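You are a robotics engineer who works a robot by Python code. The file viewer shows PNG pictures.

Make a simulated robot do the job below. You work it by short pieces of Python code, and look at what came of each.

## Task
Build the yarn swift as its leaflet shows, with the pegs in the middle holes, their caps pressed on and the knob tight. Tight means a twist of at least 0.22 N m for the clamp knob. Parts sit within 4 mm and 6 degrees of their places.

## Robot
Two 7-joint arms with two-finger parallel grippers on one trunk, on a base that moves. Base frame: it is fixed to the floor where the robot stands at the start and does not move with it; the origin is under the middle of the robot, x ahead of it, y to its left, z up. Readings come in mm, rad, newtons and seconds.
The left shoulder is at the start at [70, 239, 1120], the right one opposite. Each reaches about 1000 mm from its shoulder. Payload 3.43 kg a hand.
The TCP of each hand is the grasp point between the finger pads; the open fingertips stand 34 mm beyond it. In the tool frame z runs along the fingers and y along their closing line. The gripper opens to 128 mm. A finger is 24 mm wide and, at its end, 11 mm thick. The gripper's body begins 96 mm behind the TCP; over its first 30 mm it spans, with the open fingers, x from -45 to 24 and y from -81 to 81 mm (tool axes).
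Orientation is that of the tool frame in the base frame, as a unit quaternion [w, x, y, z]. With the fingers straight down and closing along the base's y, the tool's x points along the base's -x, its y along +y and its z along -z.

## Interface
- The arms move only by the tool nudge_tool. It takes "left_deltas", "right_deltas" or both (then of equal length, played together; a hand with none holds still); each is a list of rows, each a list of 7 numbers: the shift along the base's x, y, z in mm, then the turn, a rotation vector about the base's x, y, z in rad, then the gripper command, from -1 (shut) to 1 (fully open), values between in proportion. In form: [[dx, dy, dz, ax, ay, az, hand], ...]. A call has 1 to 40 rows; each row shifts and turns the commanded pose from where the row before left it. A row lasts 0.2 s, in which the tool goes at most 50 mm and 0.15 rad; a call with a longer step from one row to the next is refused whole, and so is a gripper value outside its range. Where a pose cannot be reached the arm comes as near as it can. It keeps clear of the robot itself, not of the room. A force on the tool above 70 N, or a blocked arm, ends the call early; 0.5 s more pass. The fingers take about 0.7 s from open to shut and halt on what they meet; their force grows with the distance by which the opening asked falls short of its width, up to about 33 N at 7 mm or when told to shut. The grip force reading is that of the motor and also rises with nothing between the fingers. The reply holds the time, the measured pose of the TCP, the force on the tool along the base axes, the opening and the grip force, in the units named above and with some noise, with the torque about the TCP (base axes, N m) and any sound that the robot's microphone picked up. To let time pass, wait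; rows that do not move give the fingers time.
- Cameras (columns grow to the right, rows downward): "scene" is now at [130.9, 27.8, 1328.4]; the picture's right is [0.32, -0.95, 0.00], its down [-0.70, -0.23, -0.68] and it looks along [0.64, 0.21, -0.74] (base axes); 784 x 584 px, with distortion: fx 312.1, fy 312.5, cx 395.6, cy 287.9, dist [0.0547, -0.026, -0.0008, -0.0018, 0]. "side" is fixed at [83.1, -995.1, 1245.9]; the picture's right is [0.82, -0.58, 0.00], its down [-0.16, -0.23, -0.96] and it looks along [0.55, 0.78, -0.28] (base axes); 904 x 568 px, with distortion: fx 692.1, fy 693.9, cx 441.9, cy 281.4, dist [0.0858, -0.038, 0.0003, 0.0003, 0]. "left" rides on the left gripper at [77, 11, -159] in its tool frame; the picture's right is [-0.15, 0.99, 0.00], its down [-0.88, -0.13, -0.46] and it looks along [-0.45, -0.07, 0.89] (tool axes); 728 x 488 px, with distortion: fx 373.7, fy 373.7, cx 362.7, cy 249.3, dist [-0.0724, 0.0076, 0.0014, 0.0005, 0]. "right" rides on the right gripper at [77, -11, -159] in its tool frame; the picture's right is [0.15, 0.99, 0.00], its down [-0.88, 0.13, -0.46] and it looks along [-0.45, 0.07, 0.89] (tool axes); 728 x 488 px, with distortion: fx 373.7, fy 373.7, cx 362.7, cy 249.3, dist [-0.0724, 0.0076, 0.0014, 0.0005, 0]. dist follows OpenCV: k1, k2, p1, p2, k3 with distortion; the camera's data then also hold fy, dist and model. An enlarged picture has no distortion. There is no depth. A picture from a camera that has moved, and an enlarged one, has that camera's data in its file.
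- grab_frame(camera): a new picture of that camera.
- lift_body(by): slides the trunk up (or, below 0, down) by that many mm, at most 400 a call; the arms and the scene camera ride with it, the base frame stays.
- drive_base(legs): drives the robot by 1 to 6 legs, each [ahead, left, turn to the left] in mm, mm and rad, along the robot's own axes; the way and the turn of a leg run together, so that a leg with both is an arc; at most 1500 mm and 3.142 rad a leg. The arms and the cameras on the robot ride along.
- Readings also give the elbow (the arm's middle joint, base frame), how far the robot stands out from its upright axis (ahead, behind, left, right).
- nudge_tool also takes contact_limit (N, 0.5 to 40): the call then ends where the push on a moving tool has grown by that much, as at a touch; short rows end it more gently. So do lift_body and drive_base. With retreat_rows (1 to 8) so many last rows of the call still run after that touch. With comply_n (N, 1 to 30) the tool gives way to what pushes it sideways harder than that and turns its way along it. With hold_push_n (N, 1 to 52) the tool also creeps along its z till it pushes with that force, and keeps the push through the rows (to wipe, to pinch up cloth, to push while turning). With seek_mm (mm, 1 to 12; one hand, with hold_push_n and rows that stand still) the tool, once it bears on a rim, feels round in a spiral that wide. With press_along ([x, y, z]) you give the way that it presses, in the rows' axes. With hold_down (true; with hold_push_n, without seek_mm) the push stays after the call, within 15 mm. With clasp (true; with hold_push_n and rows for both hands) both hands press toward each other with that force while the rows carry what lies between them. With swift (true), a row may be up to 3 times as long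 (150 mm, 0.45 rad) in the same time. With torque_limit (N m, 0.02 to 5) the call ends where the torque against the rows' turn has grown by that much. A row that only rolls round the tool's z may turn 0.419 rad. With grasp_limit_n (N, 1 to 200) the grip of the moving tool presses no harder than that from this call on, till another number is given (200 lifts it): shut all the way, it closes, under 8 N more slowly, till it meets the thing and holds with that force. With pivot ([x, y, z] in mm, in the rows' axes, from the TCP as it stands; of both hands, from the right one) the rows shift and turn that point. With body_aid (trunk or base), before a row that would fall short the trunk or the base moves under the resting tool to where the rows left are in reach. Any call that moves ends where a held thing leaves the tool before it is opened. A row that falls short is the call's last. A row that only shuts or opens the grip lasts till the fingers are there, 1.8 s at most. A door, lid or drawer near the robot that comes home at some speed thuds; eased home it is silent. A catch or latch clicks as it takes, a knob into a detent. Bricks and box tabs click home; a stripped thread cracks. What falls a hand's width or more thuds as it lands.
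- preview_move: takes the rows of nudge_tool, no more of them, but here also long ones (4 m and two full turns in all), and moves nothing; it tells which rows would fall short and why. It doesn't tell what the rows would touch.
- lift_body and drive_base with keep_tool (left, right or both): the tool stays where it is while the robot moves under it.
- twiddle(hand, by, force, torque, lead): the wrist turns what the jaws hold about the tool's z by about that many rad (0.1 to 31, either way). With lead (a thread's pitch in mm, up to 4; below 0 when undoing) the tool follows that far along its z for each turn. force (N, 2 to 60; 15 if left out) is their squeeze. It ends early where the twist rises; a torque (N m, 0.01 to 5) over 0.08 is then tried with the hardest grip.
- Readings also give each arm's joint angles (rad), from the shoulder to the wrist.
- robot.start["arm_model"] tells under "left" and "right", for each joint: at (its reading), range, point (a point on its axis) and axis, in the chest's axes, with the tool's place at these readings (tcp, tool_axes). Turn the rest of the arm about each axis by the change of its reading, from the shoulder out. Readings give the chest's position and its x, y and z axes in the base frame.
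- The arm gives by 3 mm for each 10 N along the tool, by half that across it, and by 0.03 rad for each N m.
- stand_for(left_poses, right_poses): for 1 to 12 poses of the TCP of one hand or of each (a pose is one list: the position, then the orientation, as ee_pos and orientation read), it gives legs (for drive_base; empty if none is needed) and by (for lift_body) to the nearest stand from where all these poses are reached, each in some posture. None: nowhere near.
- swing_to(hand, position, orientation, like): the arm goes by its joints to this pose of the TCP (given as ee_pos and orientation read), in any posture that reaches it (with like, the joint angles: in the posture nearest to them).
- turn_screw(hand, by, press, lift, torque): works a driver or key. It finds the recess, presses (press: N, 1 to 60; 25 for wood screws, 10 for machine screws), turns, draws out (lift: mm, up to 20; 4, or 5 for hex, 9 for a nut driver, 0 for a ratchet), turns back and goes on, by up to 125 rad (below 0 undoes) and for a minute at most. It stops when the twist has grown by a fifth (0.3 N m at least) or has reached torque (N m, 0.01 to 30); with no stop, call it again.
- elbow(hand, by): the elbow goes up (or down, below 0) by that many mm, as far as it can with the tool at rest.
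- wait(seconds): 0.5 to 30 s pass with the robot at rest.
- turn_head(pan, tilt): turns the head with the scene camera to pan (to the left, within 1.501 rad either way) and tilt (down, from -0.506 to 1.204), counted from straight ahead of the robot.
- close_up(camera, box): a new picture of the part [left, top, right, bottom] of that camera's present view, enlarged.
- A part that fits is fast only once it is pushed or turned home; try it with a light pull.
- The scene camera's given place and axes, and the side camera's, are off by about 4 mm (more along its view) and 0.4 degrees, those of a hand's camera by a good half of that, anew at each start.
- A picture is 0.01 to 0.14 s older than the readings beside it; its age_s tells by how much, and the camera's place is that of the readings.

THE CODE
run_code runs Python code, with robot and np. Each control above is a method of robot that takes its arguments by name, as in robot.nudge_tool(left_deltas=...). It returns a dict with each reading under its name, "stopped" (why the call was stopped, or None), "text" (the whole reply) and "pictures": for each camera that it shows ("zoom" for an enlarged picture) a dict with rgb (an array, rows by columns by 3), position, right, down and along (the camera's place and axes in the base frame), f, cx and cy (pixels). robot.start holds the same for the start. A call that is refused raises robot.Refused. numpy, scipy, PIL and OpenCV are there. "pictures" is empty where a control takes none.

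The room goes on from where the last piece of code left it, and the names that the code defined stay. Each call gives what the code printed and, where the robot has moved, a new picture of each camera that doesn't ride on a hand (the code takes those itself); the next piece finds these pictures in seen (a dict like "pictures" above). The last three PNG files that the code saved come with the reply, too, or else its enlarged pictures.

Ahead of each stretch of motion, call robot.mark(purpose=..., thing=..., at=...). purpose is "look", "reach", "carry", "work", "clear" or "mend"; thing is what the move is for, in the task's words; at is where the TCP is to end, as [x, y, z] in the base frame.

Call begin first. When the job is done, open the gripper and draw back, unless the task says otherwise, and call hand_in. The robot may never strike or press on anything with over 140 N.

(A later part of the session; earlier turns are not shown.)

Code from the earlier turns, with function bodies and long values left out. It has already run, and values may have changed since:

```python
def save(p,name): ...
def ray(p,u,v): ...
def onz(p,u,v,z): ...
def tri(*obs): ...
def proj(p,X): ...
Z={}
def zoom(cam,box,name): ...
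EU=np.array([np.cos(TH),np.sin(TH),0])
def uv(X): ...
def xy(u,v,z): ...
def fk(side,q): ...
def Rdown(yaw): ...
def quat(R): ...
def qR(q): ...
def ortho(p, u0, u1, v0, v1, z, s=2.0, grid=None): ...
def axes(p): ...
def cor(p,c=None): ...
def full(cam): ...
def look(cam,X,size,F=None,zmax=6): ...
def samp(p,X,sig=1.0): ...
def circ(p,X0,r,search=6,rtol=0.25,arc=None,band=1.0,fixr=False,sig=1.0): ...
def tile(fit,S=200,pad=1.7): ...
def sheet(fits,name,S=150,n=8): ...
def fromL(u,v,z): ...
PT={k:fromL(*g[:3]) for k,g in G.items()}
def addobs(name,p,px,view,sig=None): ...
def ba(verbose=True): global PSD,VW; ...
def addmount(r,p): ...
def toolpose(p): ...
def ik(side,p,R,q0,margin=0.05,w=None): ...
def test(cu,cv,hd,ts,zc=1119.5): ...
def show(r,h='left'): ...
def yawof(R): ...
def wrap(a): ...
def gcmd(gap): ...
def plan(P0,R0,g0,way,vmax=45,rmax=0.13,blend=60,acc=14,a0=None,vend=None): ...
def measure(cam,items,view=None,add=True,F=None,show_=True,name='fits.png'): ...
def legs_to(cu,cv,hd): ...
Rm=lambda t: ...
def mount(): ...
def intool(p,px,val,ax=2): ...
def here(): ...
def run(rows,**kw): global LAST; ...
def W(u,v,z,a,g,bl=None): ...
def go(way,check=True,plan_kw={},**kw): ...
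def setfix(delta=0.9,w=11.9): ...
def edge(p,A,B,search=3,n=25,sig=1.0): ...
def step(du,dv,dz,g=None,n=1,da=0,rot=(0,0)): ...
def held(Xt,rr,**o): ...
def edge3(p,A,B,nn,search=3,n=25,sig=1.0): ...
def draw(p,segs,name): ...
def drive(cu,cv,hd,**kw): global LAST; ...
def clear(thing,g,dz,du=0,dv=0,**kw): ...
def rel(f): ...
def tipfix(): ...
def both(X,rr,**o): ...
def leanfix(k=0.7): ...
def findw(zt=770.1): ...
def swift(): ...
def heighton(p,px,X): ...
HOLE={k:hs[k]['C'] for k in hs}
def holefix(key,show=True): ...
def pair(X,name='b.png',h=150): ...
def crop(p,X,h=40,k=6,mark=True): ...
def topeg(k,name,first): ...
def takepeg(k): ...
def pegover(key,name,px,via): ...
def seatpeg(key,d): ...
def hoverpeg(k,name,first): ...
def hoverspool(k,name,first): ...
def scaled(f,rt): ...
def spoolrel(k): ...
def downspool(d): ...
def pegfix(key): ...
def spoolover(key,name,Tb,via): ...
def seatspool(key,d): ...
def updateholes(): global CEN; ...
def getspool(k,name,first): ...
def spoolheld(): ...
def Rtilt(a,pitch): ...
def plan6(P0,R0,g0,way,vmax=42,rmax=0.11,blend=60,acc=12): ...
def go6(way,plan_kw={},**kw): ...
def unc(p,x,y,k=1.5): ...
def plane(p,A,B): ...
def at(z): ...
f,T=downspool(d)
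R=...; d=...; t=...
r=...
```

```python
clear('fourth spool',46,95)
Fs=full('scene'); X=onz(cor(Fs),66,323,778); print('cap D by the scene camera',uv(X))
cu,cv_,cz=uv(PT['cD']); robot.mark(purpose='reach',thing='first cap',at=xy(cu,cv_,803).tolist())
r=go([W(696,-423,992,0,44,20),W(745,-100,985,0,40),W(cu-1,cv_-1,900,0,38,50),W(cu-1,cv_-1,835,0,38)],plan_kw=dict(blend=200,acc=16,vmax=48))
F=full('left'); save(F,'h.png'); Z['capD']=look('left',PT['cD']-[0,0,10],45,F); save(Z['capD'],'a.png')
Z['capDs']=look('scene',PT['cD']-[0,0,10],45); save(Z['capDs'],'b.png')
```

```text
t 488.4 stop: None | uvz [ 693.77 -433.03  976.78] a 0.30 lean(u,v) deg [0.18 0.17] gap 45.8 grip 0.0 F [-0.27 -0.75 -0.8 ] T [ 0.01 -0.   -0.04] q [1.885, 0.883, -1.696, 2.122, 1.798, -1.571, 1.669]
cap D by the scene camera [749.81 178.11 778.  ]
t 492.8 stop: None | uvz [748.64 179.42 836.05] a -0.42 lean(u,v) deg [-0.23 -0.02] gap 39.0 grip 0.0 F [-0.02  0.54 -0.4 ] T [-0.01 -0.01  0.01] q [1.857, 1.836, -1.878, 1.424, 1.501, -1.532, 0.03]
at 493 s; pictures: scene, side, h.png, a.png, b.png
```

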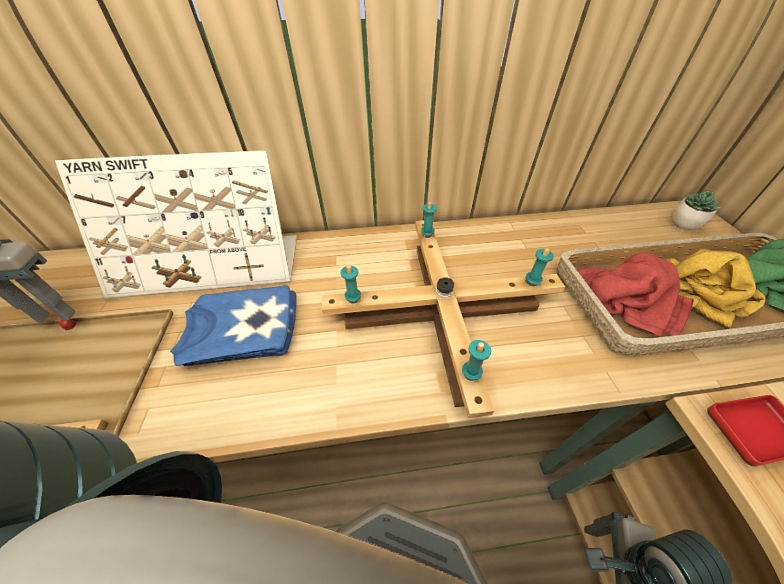

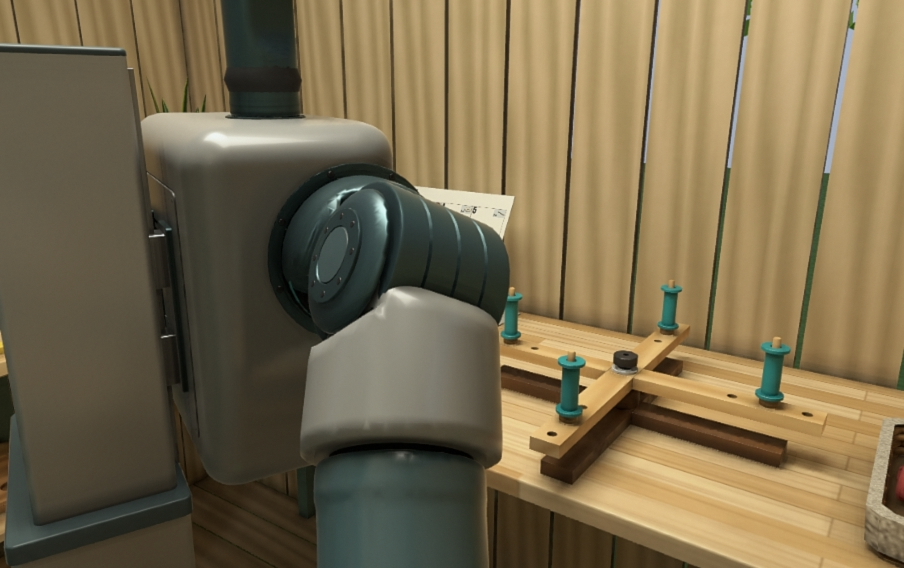

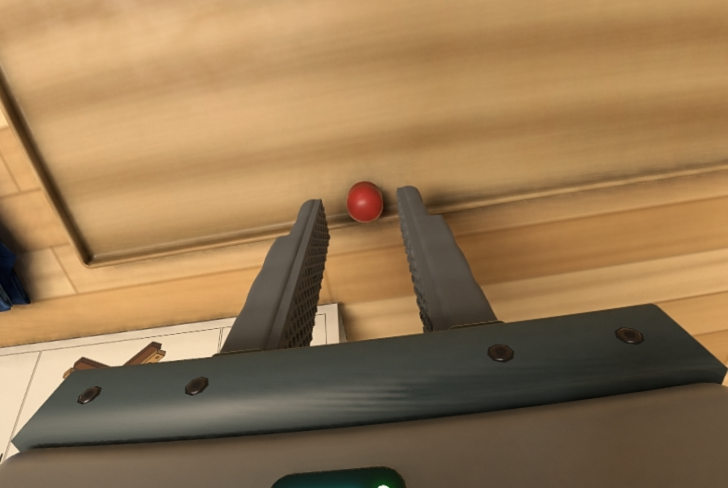

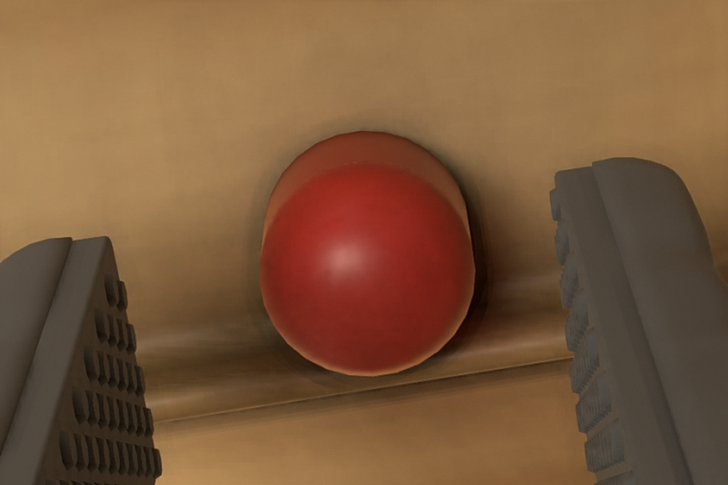

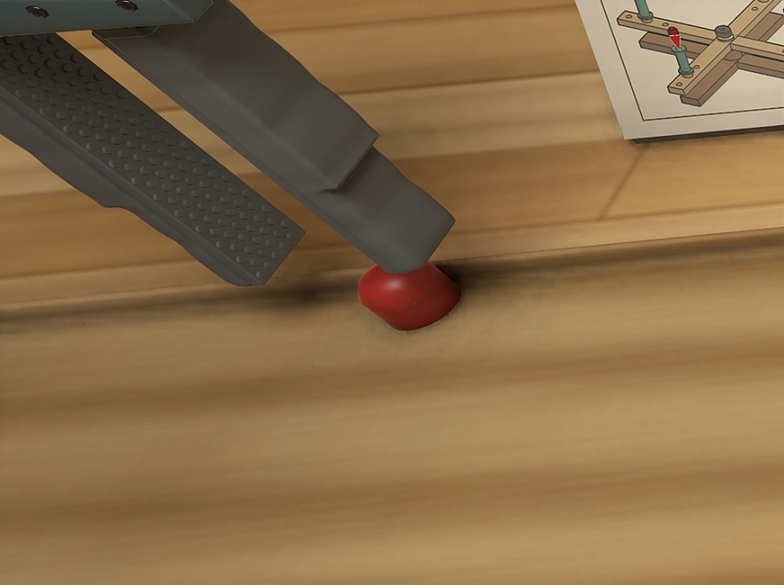

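```python
p=Z['capD']; c=cor(p); X=onz(c,365,230,765.4)
g=circ(p,X,11,search=3,rtol=0.05,band=0.5,arc=[110,250]); print(uv(g['C']),g['r'],g['inl']); d=rel(g)
for z in (776,778,780):
    g2=circ(p,onz(c,368,268,z),11,search=2,rtol=0.05,band=0.4,arc=[[70,100],[260,290]]); print(z,uv(g2['C']),g2['r'],g2['inl'])
print('seam front',heighton(p,(362,163),g['C']-10.9*EU))
print('rim foot',uv(onz(c,540,272,765.4)),'rim outer top',uv(onz(c,540,364,770)))
sheet([('foot',g)],'a.png',S=400)
```

```text
[751.84 180.12 765.4 ] 10.96298569625404 0.9787234042553191
target from TCP (u,v,z) [  3.07   1.06 -70.7 ] lean [-0.23 -0.04]
776 [753.37 179.92 776.  ] 11.208323604567903 1.0
778 [752.58 180.01 778.  ] 11.111418236476394 1.0
780 [751.89 180.12 780.  ] 11.00381787229688 1.0
seam front (np.float64(776.5081202793633), np.float64(1.1729217587482887))
rim foot [759.57 198.1  765.4 ] rim outer top [768.38 196.72 770.  ]
at 493 s; pictures: a.png
```

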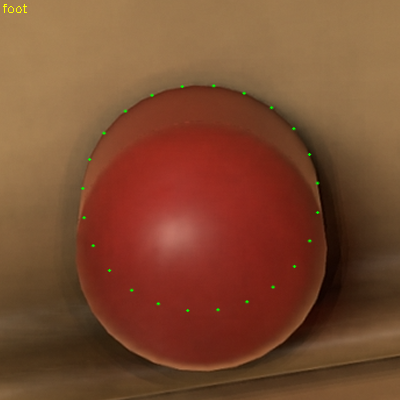

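```python
def capheld(x,zb):
    f=held([x,0,zb],10.97,band=0.5,rtol=0,fixr=True,arc=[115,245]); return f
t,R=here()
r=go([(t+xy(d[0]-3,d[1],-10),0,34,8),(t+xy(d[0]-3,d[1],804.4-t[2]),0,32)],plan_kw=dict(acc=9))
zb=here()[0][2]-765.4; f=capheld(-3,zb)
if f['inl']>0.7 and abs(f['T'][1])<2.5 and abs(f['T'][0])<6:
    r=run(step(0,0,0,g=0)); zb=(zb+here()[0][2]-765.4)/2; f=capheld(-3,zb); Tc=f['T']; sheet([('foot',f)],'c.png',S=400)
    def capover(key,name,Tc,via):
        hu,hv,hz=uv(HOLE[key]); u0,v0,z0=uv(here()[0])
        robot.mark(purpose='carry',thing=name,at=xy(hu+Tc[0],hv,958).tolist())
        r=go([W(u0-1,v0,960,0,0,70)]+via+[W(hu+Tc[0],hv,1008,0,0,25),W(hu+Tc[0],hv,930+7+Tc[2],0,0)],plan_kw=dict(blend=200,acc=13,vmax=48))
        if not r: return None
        F=full('left'); t,R=toolpose(F); Z['capover']=look('left',t+R@[0,0,55],80,F); save(Z['capover'],'h.png')
        Z['pair']=pair(HOLE[key]+[0,0,94]); return True
    updateholes()
    capover('hr','first cap',Tc,[W(735,-250,1010,0,0)])
```

```text
t 494.6 stop: None | uvz [747.91 179.83 805.02] a 0.11 lean(u,v) deg [-0.13 -0.08] gap 31.9 grip 0.0 F [-0.29 -0.22 -0.9 ] T [-0.01 -0.02 -0.02] q [1.854, 1.827, -1.962, 1.405, 1.522, -1.445, 0.035]
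held: tool axes [-2.49  1.24 39.62] world [750.44 180.71 766.11] r 10.97 rms 0.09 inl 0.98
t 495.2 stop: None | uvz [747.84 179.79 803.57] a 0.08 lean(u,v) deg [ 0.22 -0.18] gap 20.8 grip 33.0 F [-0.73  0.04  0.6 ] T [-0.03  0.    0.01] q [1.854, 1.833, -1.96, 1.41, 1.52, -1.44, 0.033]
   >> left_mean force: [-0.25, -0.18, -0.1]
held: tool axes [-2.49  0.03 38.9 ] world [749.69 180.27 765.26] r 10.97 rms 0.07 inl 0.98
swift centre [ 694.78 -628.34] heading 0.29 from 7 holes, max err 0.77
t 502.1 stop: None | uvz [ 694.53 -822.2   975.42] a 0.17 lean(u,v) deg [-0.07 -0.04] gap 20.8 grip 33.1 F [-0.67 -0.08 -0.1 ] T [-0.02  0.04  0.01] q [1.758, -0.054, -1.627, 1.07, 1.765, -1.6, 1.564]
at 502 s; pictures: scene, side, c.png, h.png, b.png
```

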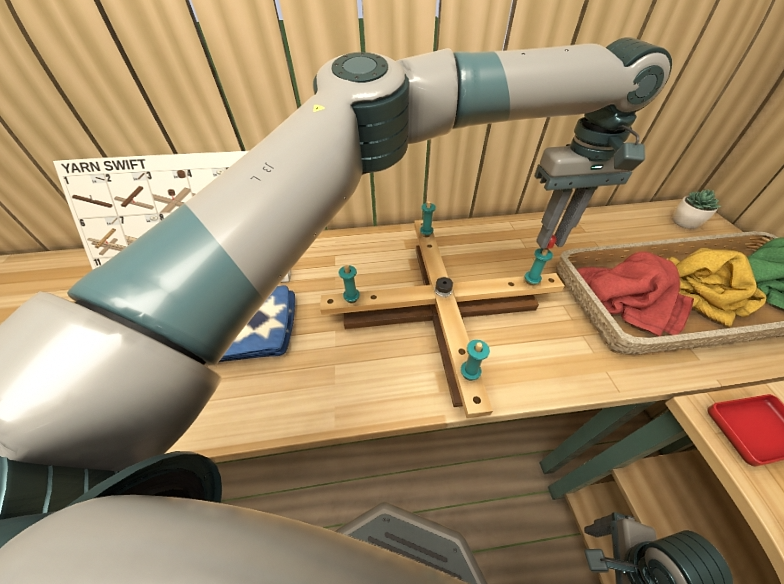

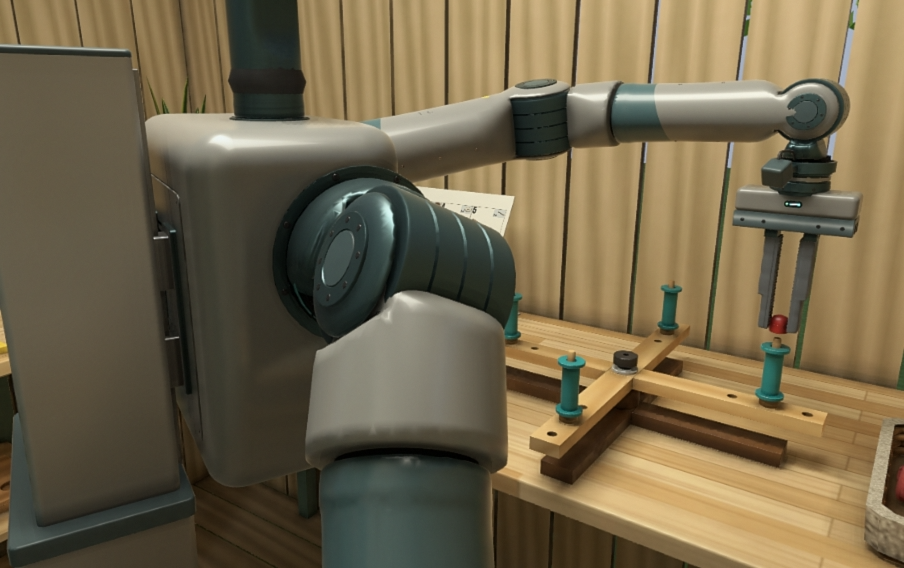

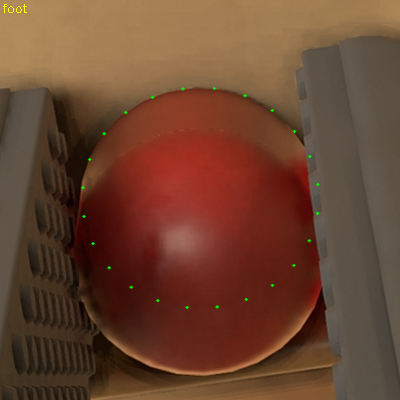

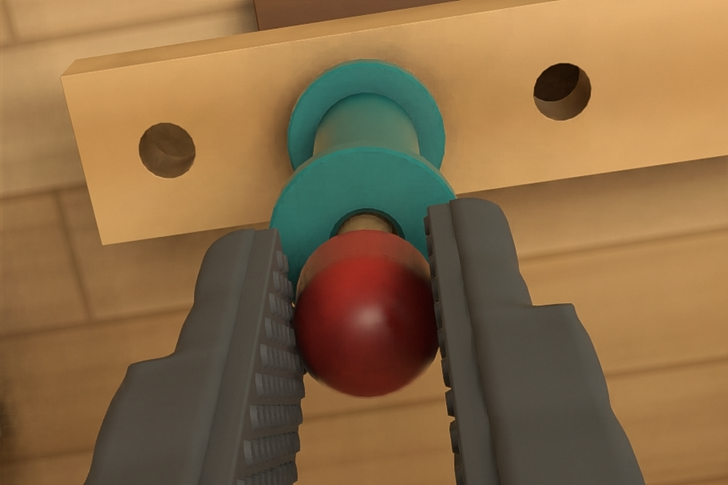

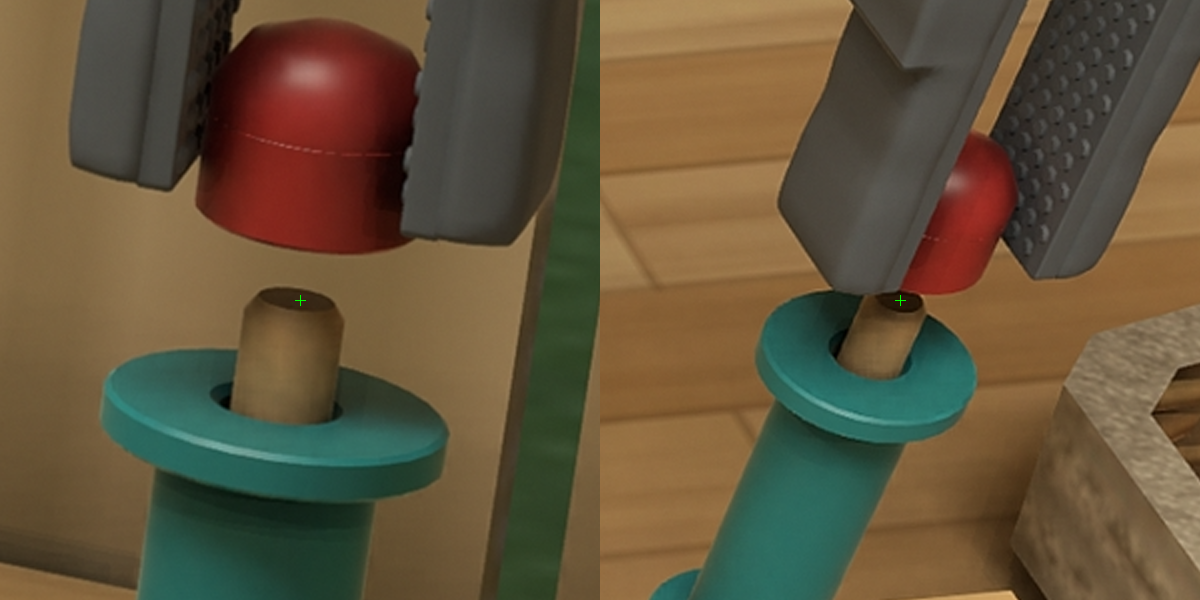

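```python
import inspect
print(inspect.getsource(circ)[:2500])
t,R=here(); print(uv(t), uv(R[:,2]))
Xp=HOLE['hr']+[0,0,94]
p=look('left',Xp,70); save(p,'h.png'); Z['cap1']=p
pa,pb=pair(Xp,h=200)
save(full('left'),'f.png')
```

```text
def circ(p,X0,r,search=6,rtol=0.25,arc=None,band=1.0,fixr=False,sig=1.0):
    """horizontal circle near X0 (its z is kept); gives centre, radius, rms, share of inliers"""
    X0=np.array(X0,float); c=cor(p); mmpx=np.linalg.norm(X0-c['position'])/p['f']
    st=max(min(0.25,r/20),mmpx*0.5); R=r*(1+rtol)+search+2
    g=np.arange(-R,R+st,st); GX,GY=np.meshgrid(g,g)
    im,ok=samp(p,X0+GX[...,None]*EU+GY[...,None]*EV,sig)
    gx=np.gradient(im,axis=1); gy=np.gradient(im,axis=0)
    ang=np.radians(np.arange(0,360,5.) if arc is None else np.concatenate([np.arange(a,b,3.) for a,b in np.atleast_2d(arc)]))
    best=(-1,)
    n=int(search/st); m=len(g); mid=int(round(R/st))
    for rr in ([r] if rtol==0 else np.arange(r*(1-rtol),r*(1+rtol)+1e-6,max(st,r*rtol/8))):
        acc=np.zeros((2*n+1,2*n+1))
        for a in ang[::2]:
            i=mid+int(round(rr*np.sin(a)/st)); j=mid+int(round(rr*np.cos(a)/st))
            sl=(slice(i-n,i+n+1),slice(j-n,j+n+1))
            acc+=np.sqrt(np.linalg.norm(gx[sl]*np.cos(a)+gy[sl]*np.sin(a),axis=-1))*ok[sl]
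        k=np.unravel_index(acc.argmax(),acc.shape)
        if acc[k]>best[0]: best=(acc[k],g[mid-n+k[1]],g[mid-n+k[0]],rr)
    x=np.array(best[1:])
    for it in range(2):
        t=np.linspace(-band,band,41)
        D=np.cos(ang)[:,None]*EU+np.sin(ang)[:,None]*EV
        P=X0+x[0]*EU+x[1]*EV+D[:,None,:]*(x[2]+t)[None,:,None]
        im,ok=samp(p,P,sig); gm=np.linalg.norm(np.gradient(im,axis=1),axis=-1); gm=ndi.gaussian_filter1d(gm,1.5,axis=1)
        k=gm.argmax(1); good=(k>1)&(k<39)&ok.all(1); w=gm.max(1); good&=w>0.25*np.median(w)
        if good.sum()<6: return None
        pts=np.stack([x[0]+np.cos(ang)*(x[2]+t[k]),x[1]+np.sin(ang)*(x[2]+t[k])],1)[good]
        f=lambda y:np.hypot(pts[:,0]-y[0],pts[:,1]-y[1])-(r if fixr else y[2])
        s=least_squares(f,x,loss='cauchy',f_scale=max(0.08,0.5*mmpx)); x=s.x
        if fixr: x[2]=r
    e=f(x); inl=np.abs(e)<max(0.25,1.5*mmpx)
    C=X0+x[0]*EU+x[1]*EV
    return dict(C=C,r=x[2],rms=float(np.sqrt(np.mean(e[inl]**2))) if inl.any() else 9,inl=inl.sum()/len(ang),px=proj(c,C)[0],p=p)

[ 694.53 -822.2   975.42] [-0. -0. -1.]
at 502 s; pictures: h.png, b.png, f.png
```

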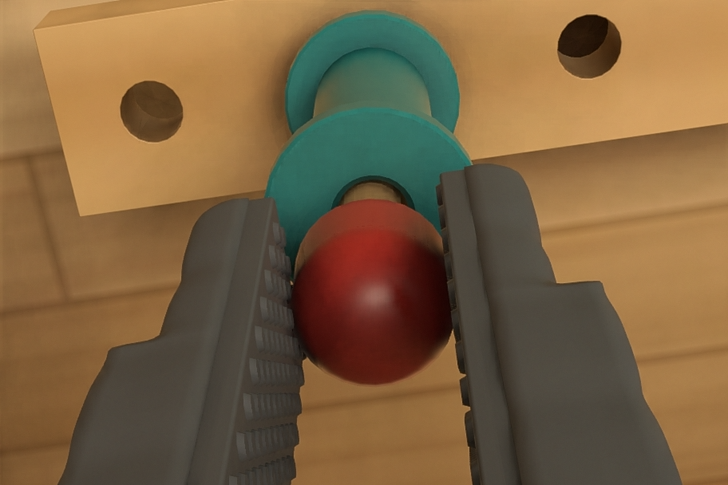

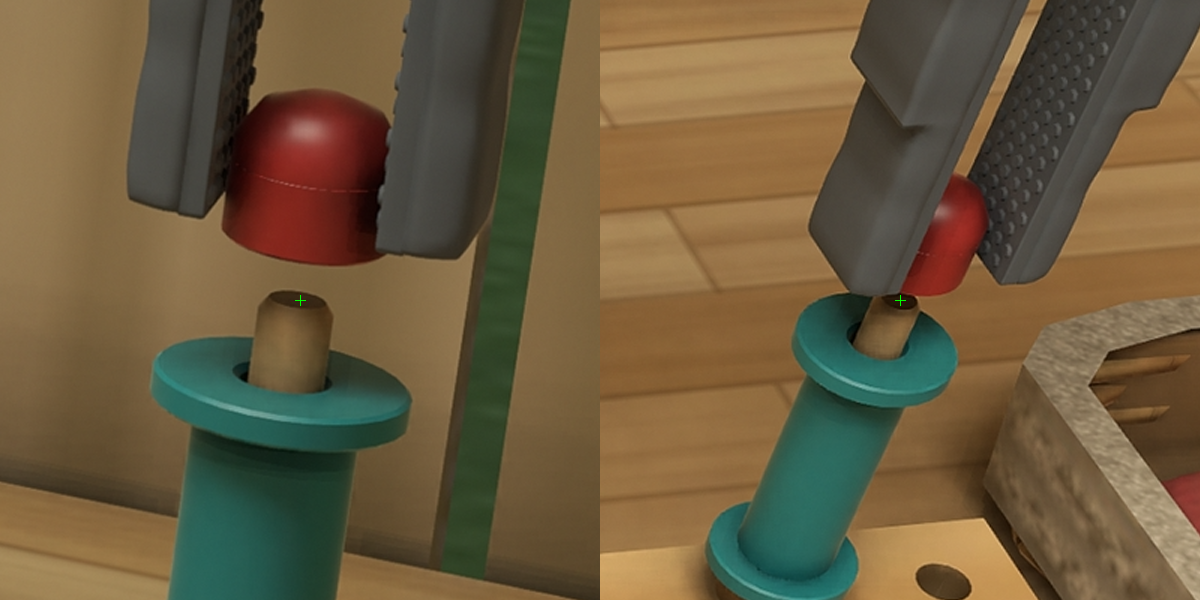

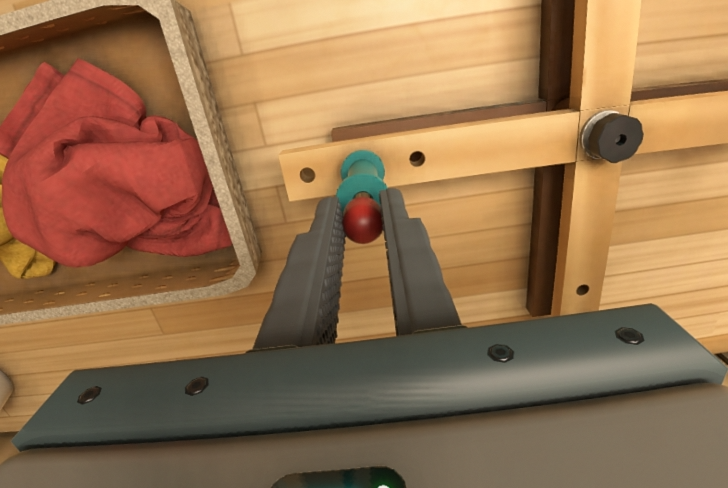

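```python
o=holefix('hr',show=False); print(uv(o[0]),uv(o[1]))
f=capheld(-2.5,38.9)
X=o[0].copy(); X[2]=916
g=circ(look('left',X,50),X,16.8,search=3,rtol=0.04,band=0.6,arc=[100,260]); print('flange',uv(g['C']),g['r'],g['inl'])
X2=g['C'].copy()
g2=circ(look('left',X,30),X2,6.2,search=1.5,rtol=0.15,band=0.4,arc=[120,240]); print('bore',uv(g2['C']),g2['r'],g2['inl'])
g3=circ(look('left',X,30),X2,5.0,search=1.5,rtol=0.0,band=0.3,arc=[130,230],fixr=True); print('peg',uv(g3['C']),g3['r'],g3['inl'])
sheet([('cap',f),('fl',g),('bore',g2),('peg',g3)],'a.png',S=300)
Y=both(HOLE['hr']+[0,0,94],3.7,rtol=0.15,band=0.6)
```

```text
hole -45 [ 695.34 -778.14  835.5 ] r 6.38 inl 1.00
  hole 45 [ 695.71 -867.62  835.5 ] r 6.39 inl 1.00
  scale 1.0059
[ 695.97 -822.95  833.75] [ 694.8  -822.32  975.55]
held: tool axes [-2.71 -0.1  38.9 ] world [ 697.49 -822.43  936.65] r 10.97 rms 0.03 inl 0.98
flange [ 696.2  -822.13  916.  ] 16.897706558126437 0.8148148148148148
bore [ 696.39 -822.18  916.  ] 6.5705315191977975 1.0
peg [ 695.9  -822.36  916.  ] 5.0 0.9705882352941176
both [ 694.79 -823.19  929.98] [0.14, 0.14] [(np.float64(3.76), np.float64(0.74)), (np.float64(2.92), np.float64(0.72))]
at 502 s; pictures: a.png
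```

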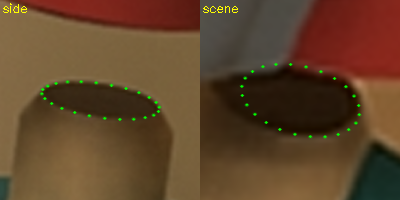

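```python
t,R=here()
robot.mark(purpose='carry',thing='first cap',at=xy(693.3,-822.2,962).tolist())
r=run(step(-1.2,0,-4,g=0)+step(0,0,-16,g=0,n=8),contact_limit=5)
Xp=HOLE['hr']+[0,0,88]
p=look('left',Xp,70); save(p,'h.png'); pair(Xp,h=200);
```

```text
t 504.4 stop: None | uvz [ 693.19 -823.49  957.97] a 0.14 lean(u,v) deg [-0.08 -0.08] gap 20.8 grip 32.7 F [-0.45 -0.37  2.9 ] T [ 0.02  0.02 -0.02] q [1.742, -0.052, -1.655, 1.086, 1.765, -1.567, 1.571]
   >> heard: snap
at 504 s; pictures: scene, side, h.png, b.png
```

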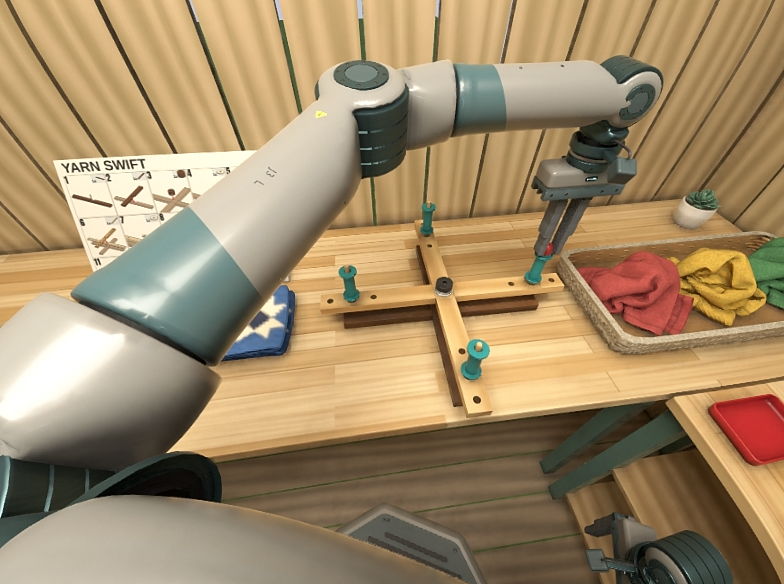

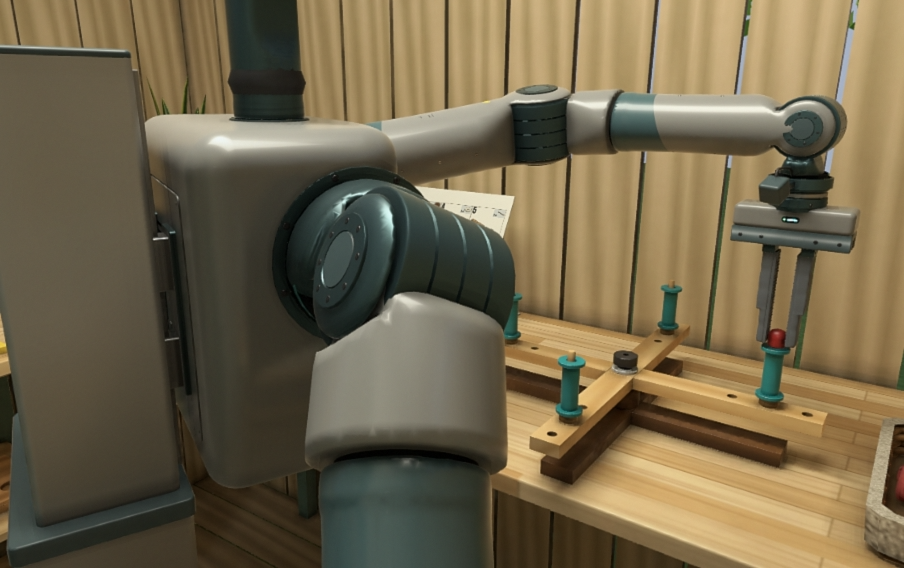

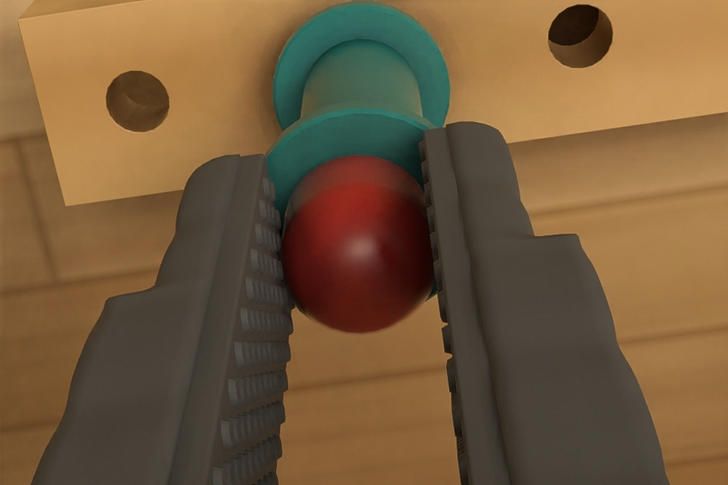

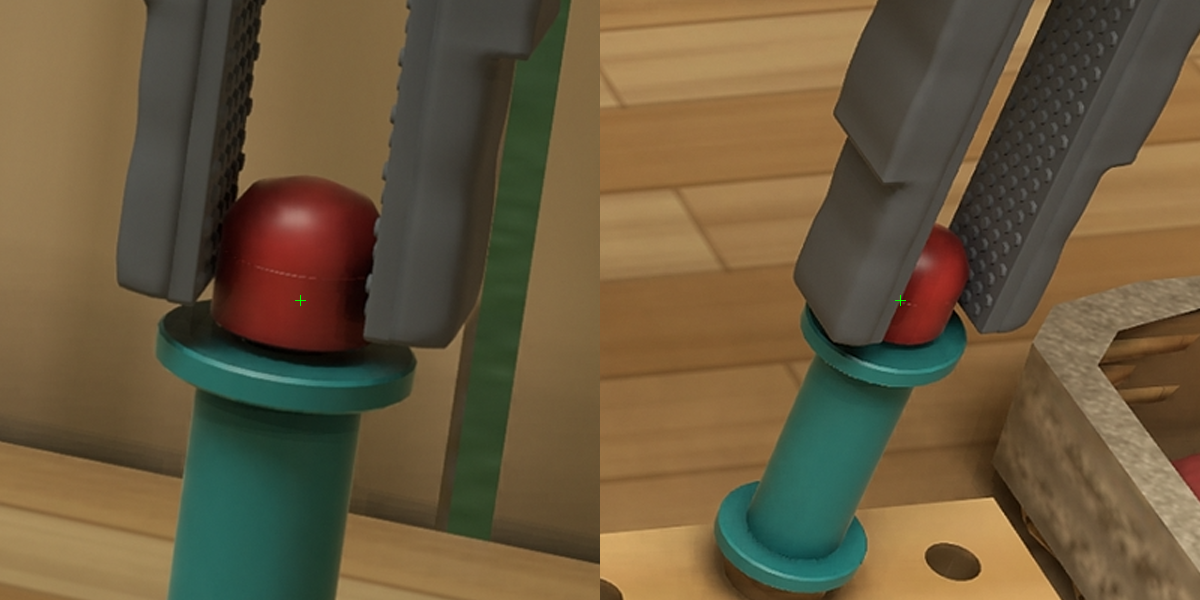

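```python
t,R=here()
robot.mark(purpose='work',thing='first cap',at=(t-[0,0,1]).tolist())
r=run(step(0,0,0,g=0,n=5),hold_push_n=14)
f=capheld(-2.5,38.9)
Xp=HOLE['hr']+[0,0,88]
Z['pressed']=pair(Xp,h=200);
```

```text
t 505.6 stop: None | uvz [ 693.48 -822.33  957.46] a 0.18 lean(u,v) deg [ 0.11 -0.22] gap 20.8 grip 32.5 F [-0.07 -0.19 14.3 ] T [0.   0.03 0.  ] q [1.74, -0.051, -1.653, 1.089, 1.759, -1.564, 1.574]
   >> left_mean force: [0.47, -0.6, 9.94]
held: tool axes [-2.67 -0.07 38.9 ] world [ 695.78 -822.2   918.03] r 10.97 rms 0.02 inl 0.98
at 506 s; pictures: scene, side, b.png
```

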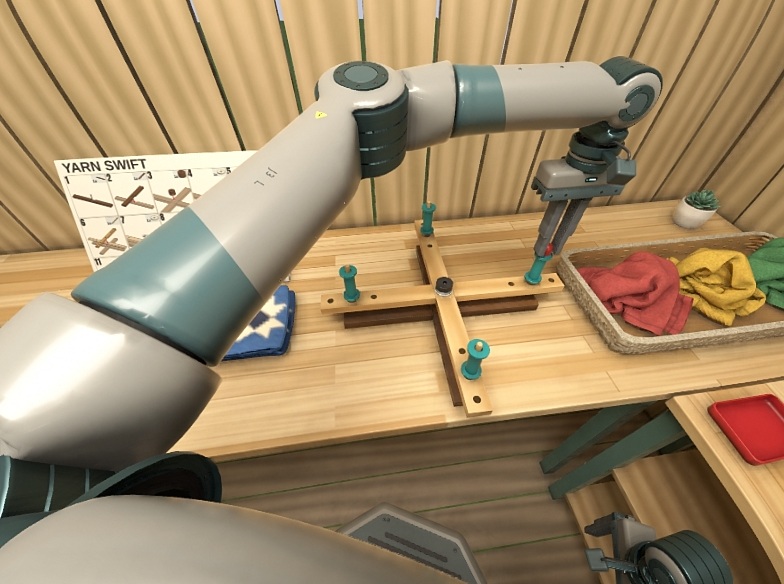

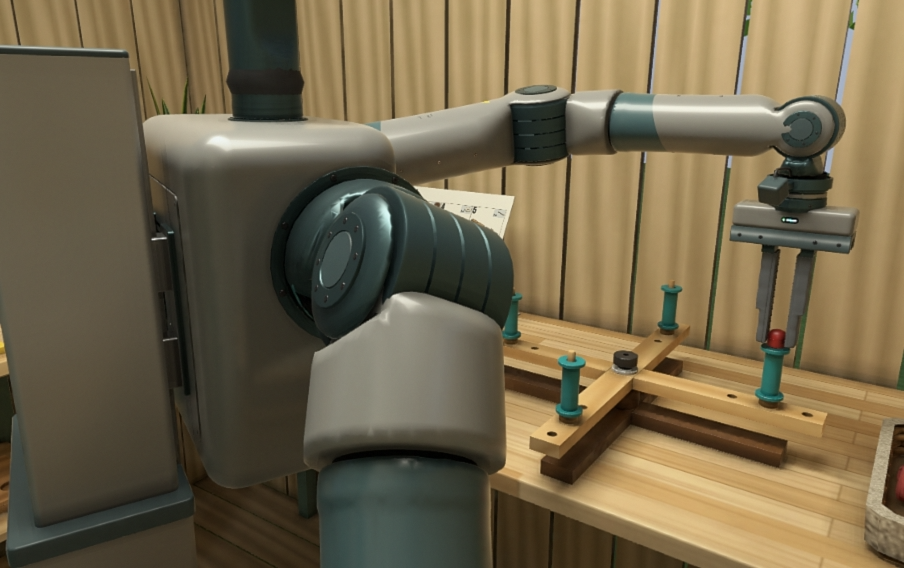

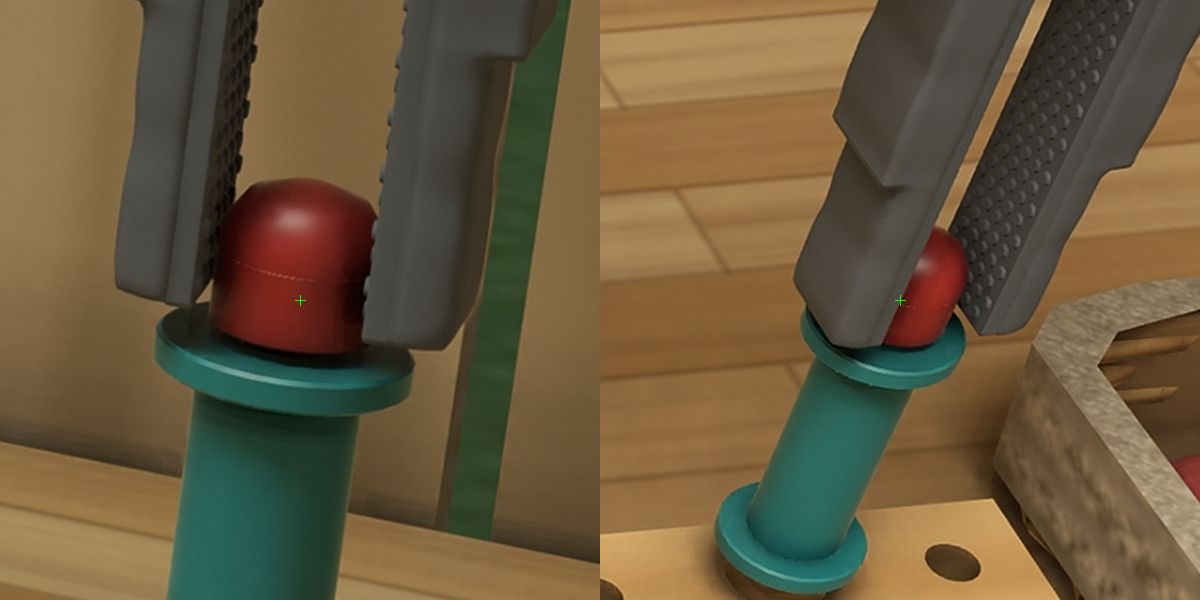

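```python
t,R=here()
robot.mark(purpose='work',thing='first cap',at=(t+[0,0,2.5]).tolist())
r=run(step(0,0,9,g=0,n=3),contact_limit=20)
Z['pulled']=pair(Xp,h=200);
```

```text
t 506.8 stop: None | uvz [ 692.65 -823.03  959.39] a 0.19 lean(u,v) deg [-0.12  0.08] gap 20.8 grip 33.3 F [ 0.02  0.95 -0.6 ] T [-0.02  0.02  0.01] q [1.742, -0.052, -1.648, 1.086, 1.763, -1.574, 1.573]
at 507 s; pictures: scene, side, b.png
```

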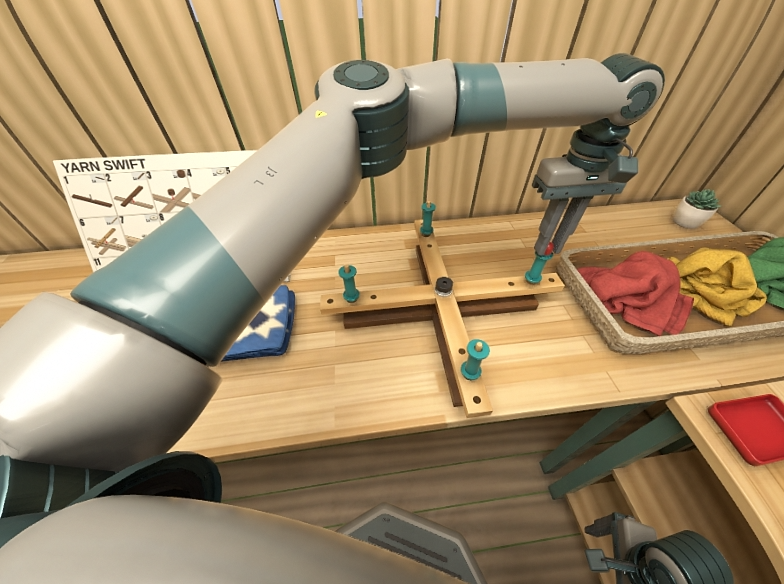

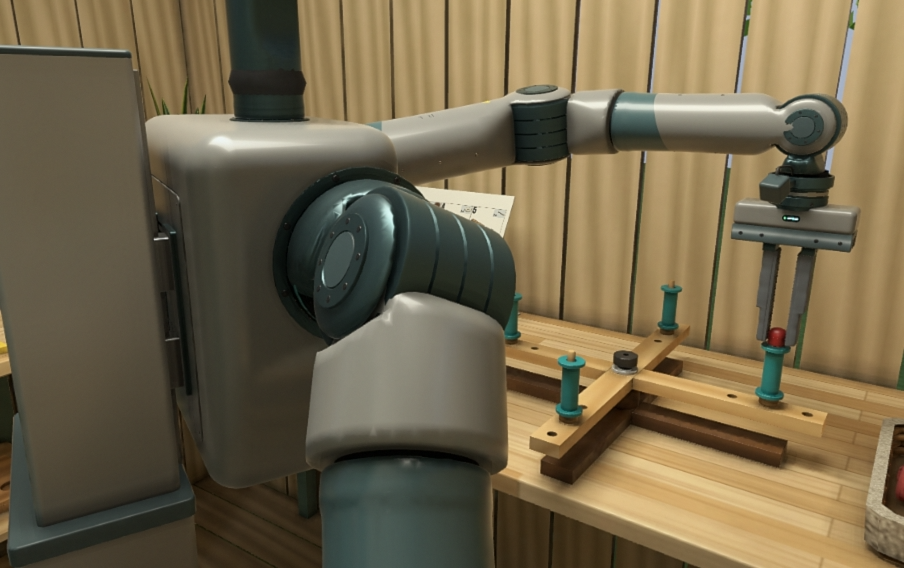

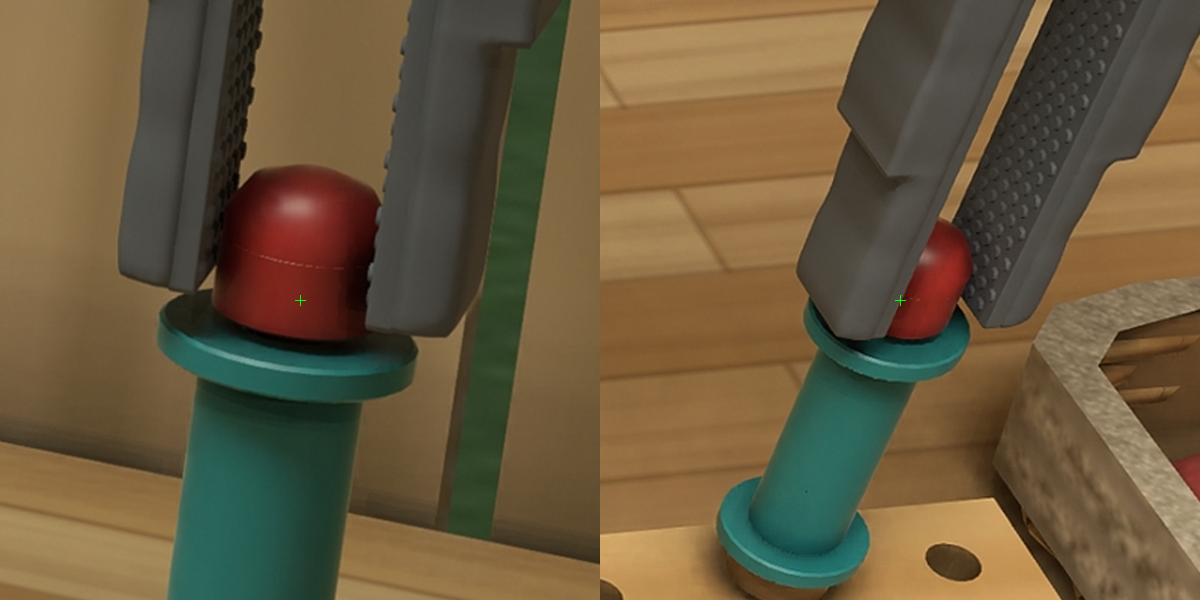

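```python
t,R=here()
robot.mark(purpose='work',thing='first cap',at=(t-[0,0,2]).tolist())
r=run(step(0,0,-2.6,g=0,n=1))
r=clear('first cap',38,50)
Z['cap1done']=pair(Xp,h=200)
cu,cv,_=uv(PT['cC']); print(cu,cv, uv(PT['cB']))
```

```text
t 507.4 stop: None | uvz [ 692.86 -822.52  958.93] a 0.20 lean(u,v) deg [ 0.02 -0.07] gap 20.8 grip 32.7 F [-0.12 -1.23 -0.5 ] T [-0.08  0.01  0.02] q [1.74, -0.049, -1.648, 1.093, 1.759, -1.569, 1.576]
t 509.1 stop: None | uvz [ 692.61 -823.09 1006.62] a 0.29 lean(u,v) deg [-0.17 -0.01] gap 37.7 grip 0.1 F [ 0.47 -0.17 -0.5 ] T [-0.05  0.02 -0.03] q [1.794, -0.063, -1.6, 1.045, 1.787, -1.641, 1.553]
491.2171459655261 253.34156754107227 [488.34 369.05 788.61]
at 509 s; pictures: scene, side, b.png
```

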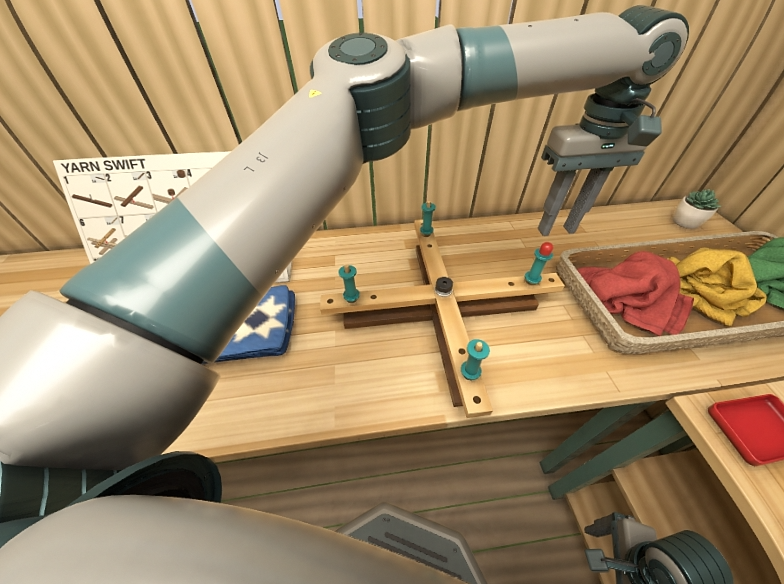

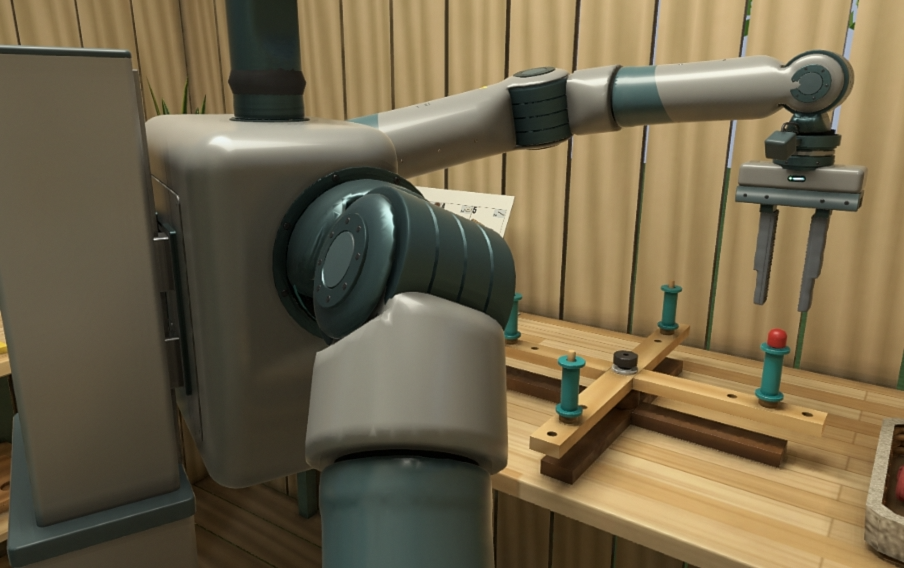

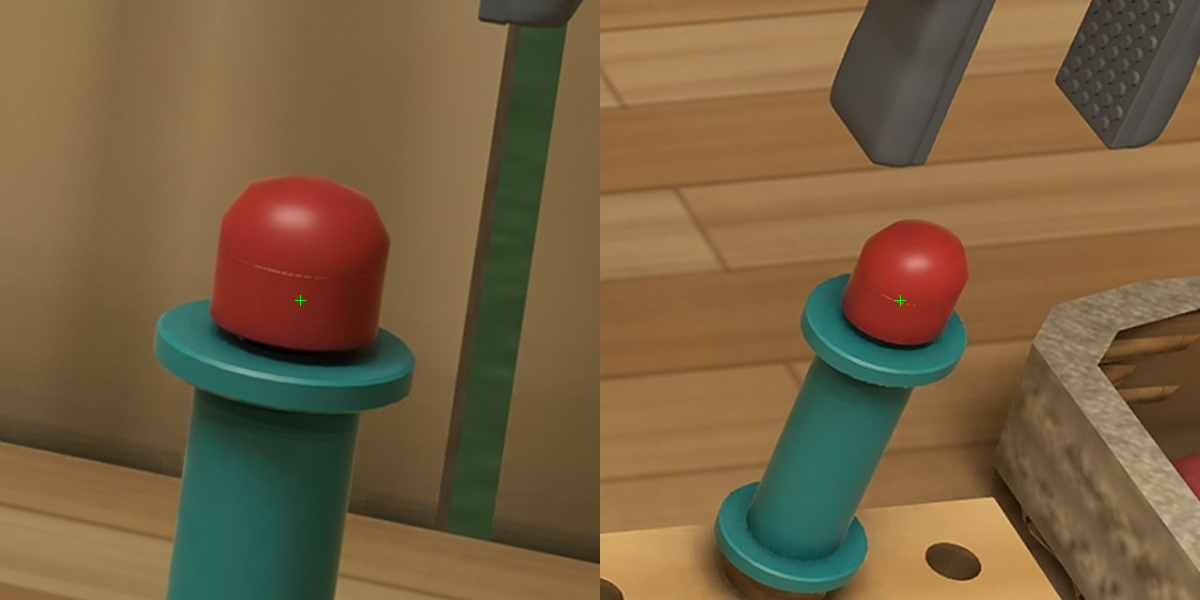

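```python
def caphover(key,name,via,z=838):
    cu,cv,_=uv(PT[key])
    robot.mark(purpose='reach',thing=name,at=xy(cu,cv,804.4).tolist())
    r=go(via+[W(cu,cv,960,0,38,70),W(cu,cv,z,0,38)],plan_kw=dict(blend=200,acc=13,vmax=48))
    if not r: return None
    F=full('left'); save(F,'f.png'); X=PT[key].copy(); X[2]=765.4
    p=look('left',X+[0,0,8],80,F); save(p,'h.png')
    f=circ(look('left',X,50,F),X,11,search=7,rtol=.03,band=.5,arc=[110,250]); sheet([(key,f)],'a.png',S=300)
    print(uv(f['C']),f['r'],f['inl']); rel(f); return f
fc=caphover('cC','second cap',[W(695,-300,1010,0,38),W(680,-20,1005,0,38)])
```

```text
t 516.3 stop: None | uvz [491.94 252.87 837.63] a -0.42 lean(u,v) deg [ 0.02 -0.08] gap 37.7 grip 0.1 F [ 0.33  0.63 -0.3 ] T [ 0.01 -0.    0.03] q [1.595, 2.395, -1.684, 1.754, 1.536, -1.478, -0.208]
[493.04 255.78 765.4 ] 10.823422788690843 0.9148936170212766
target from TCP (u,v,z) [  1.05   3.13 -72.66] lean [ 0.04 -0.06]
at 516 s; pictures: scene, side, f.png, h.png, a.png
```

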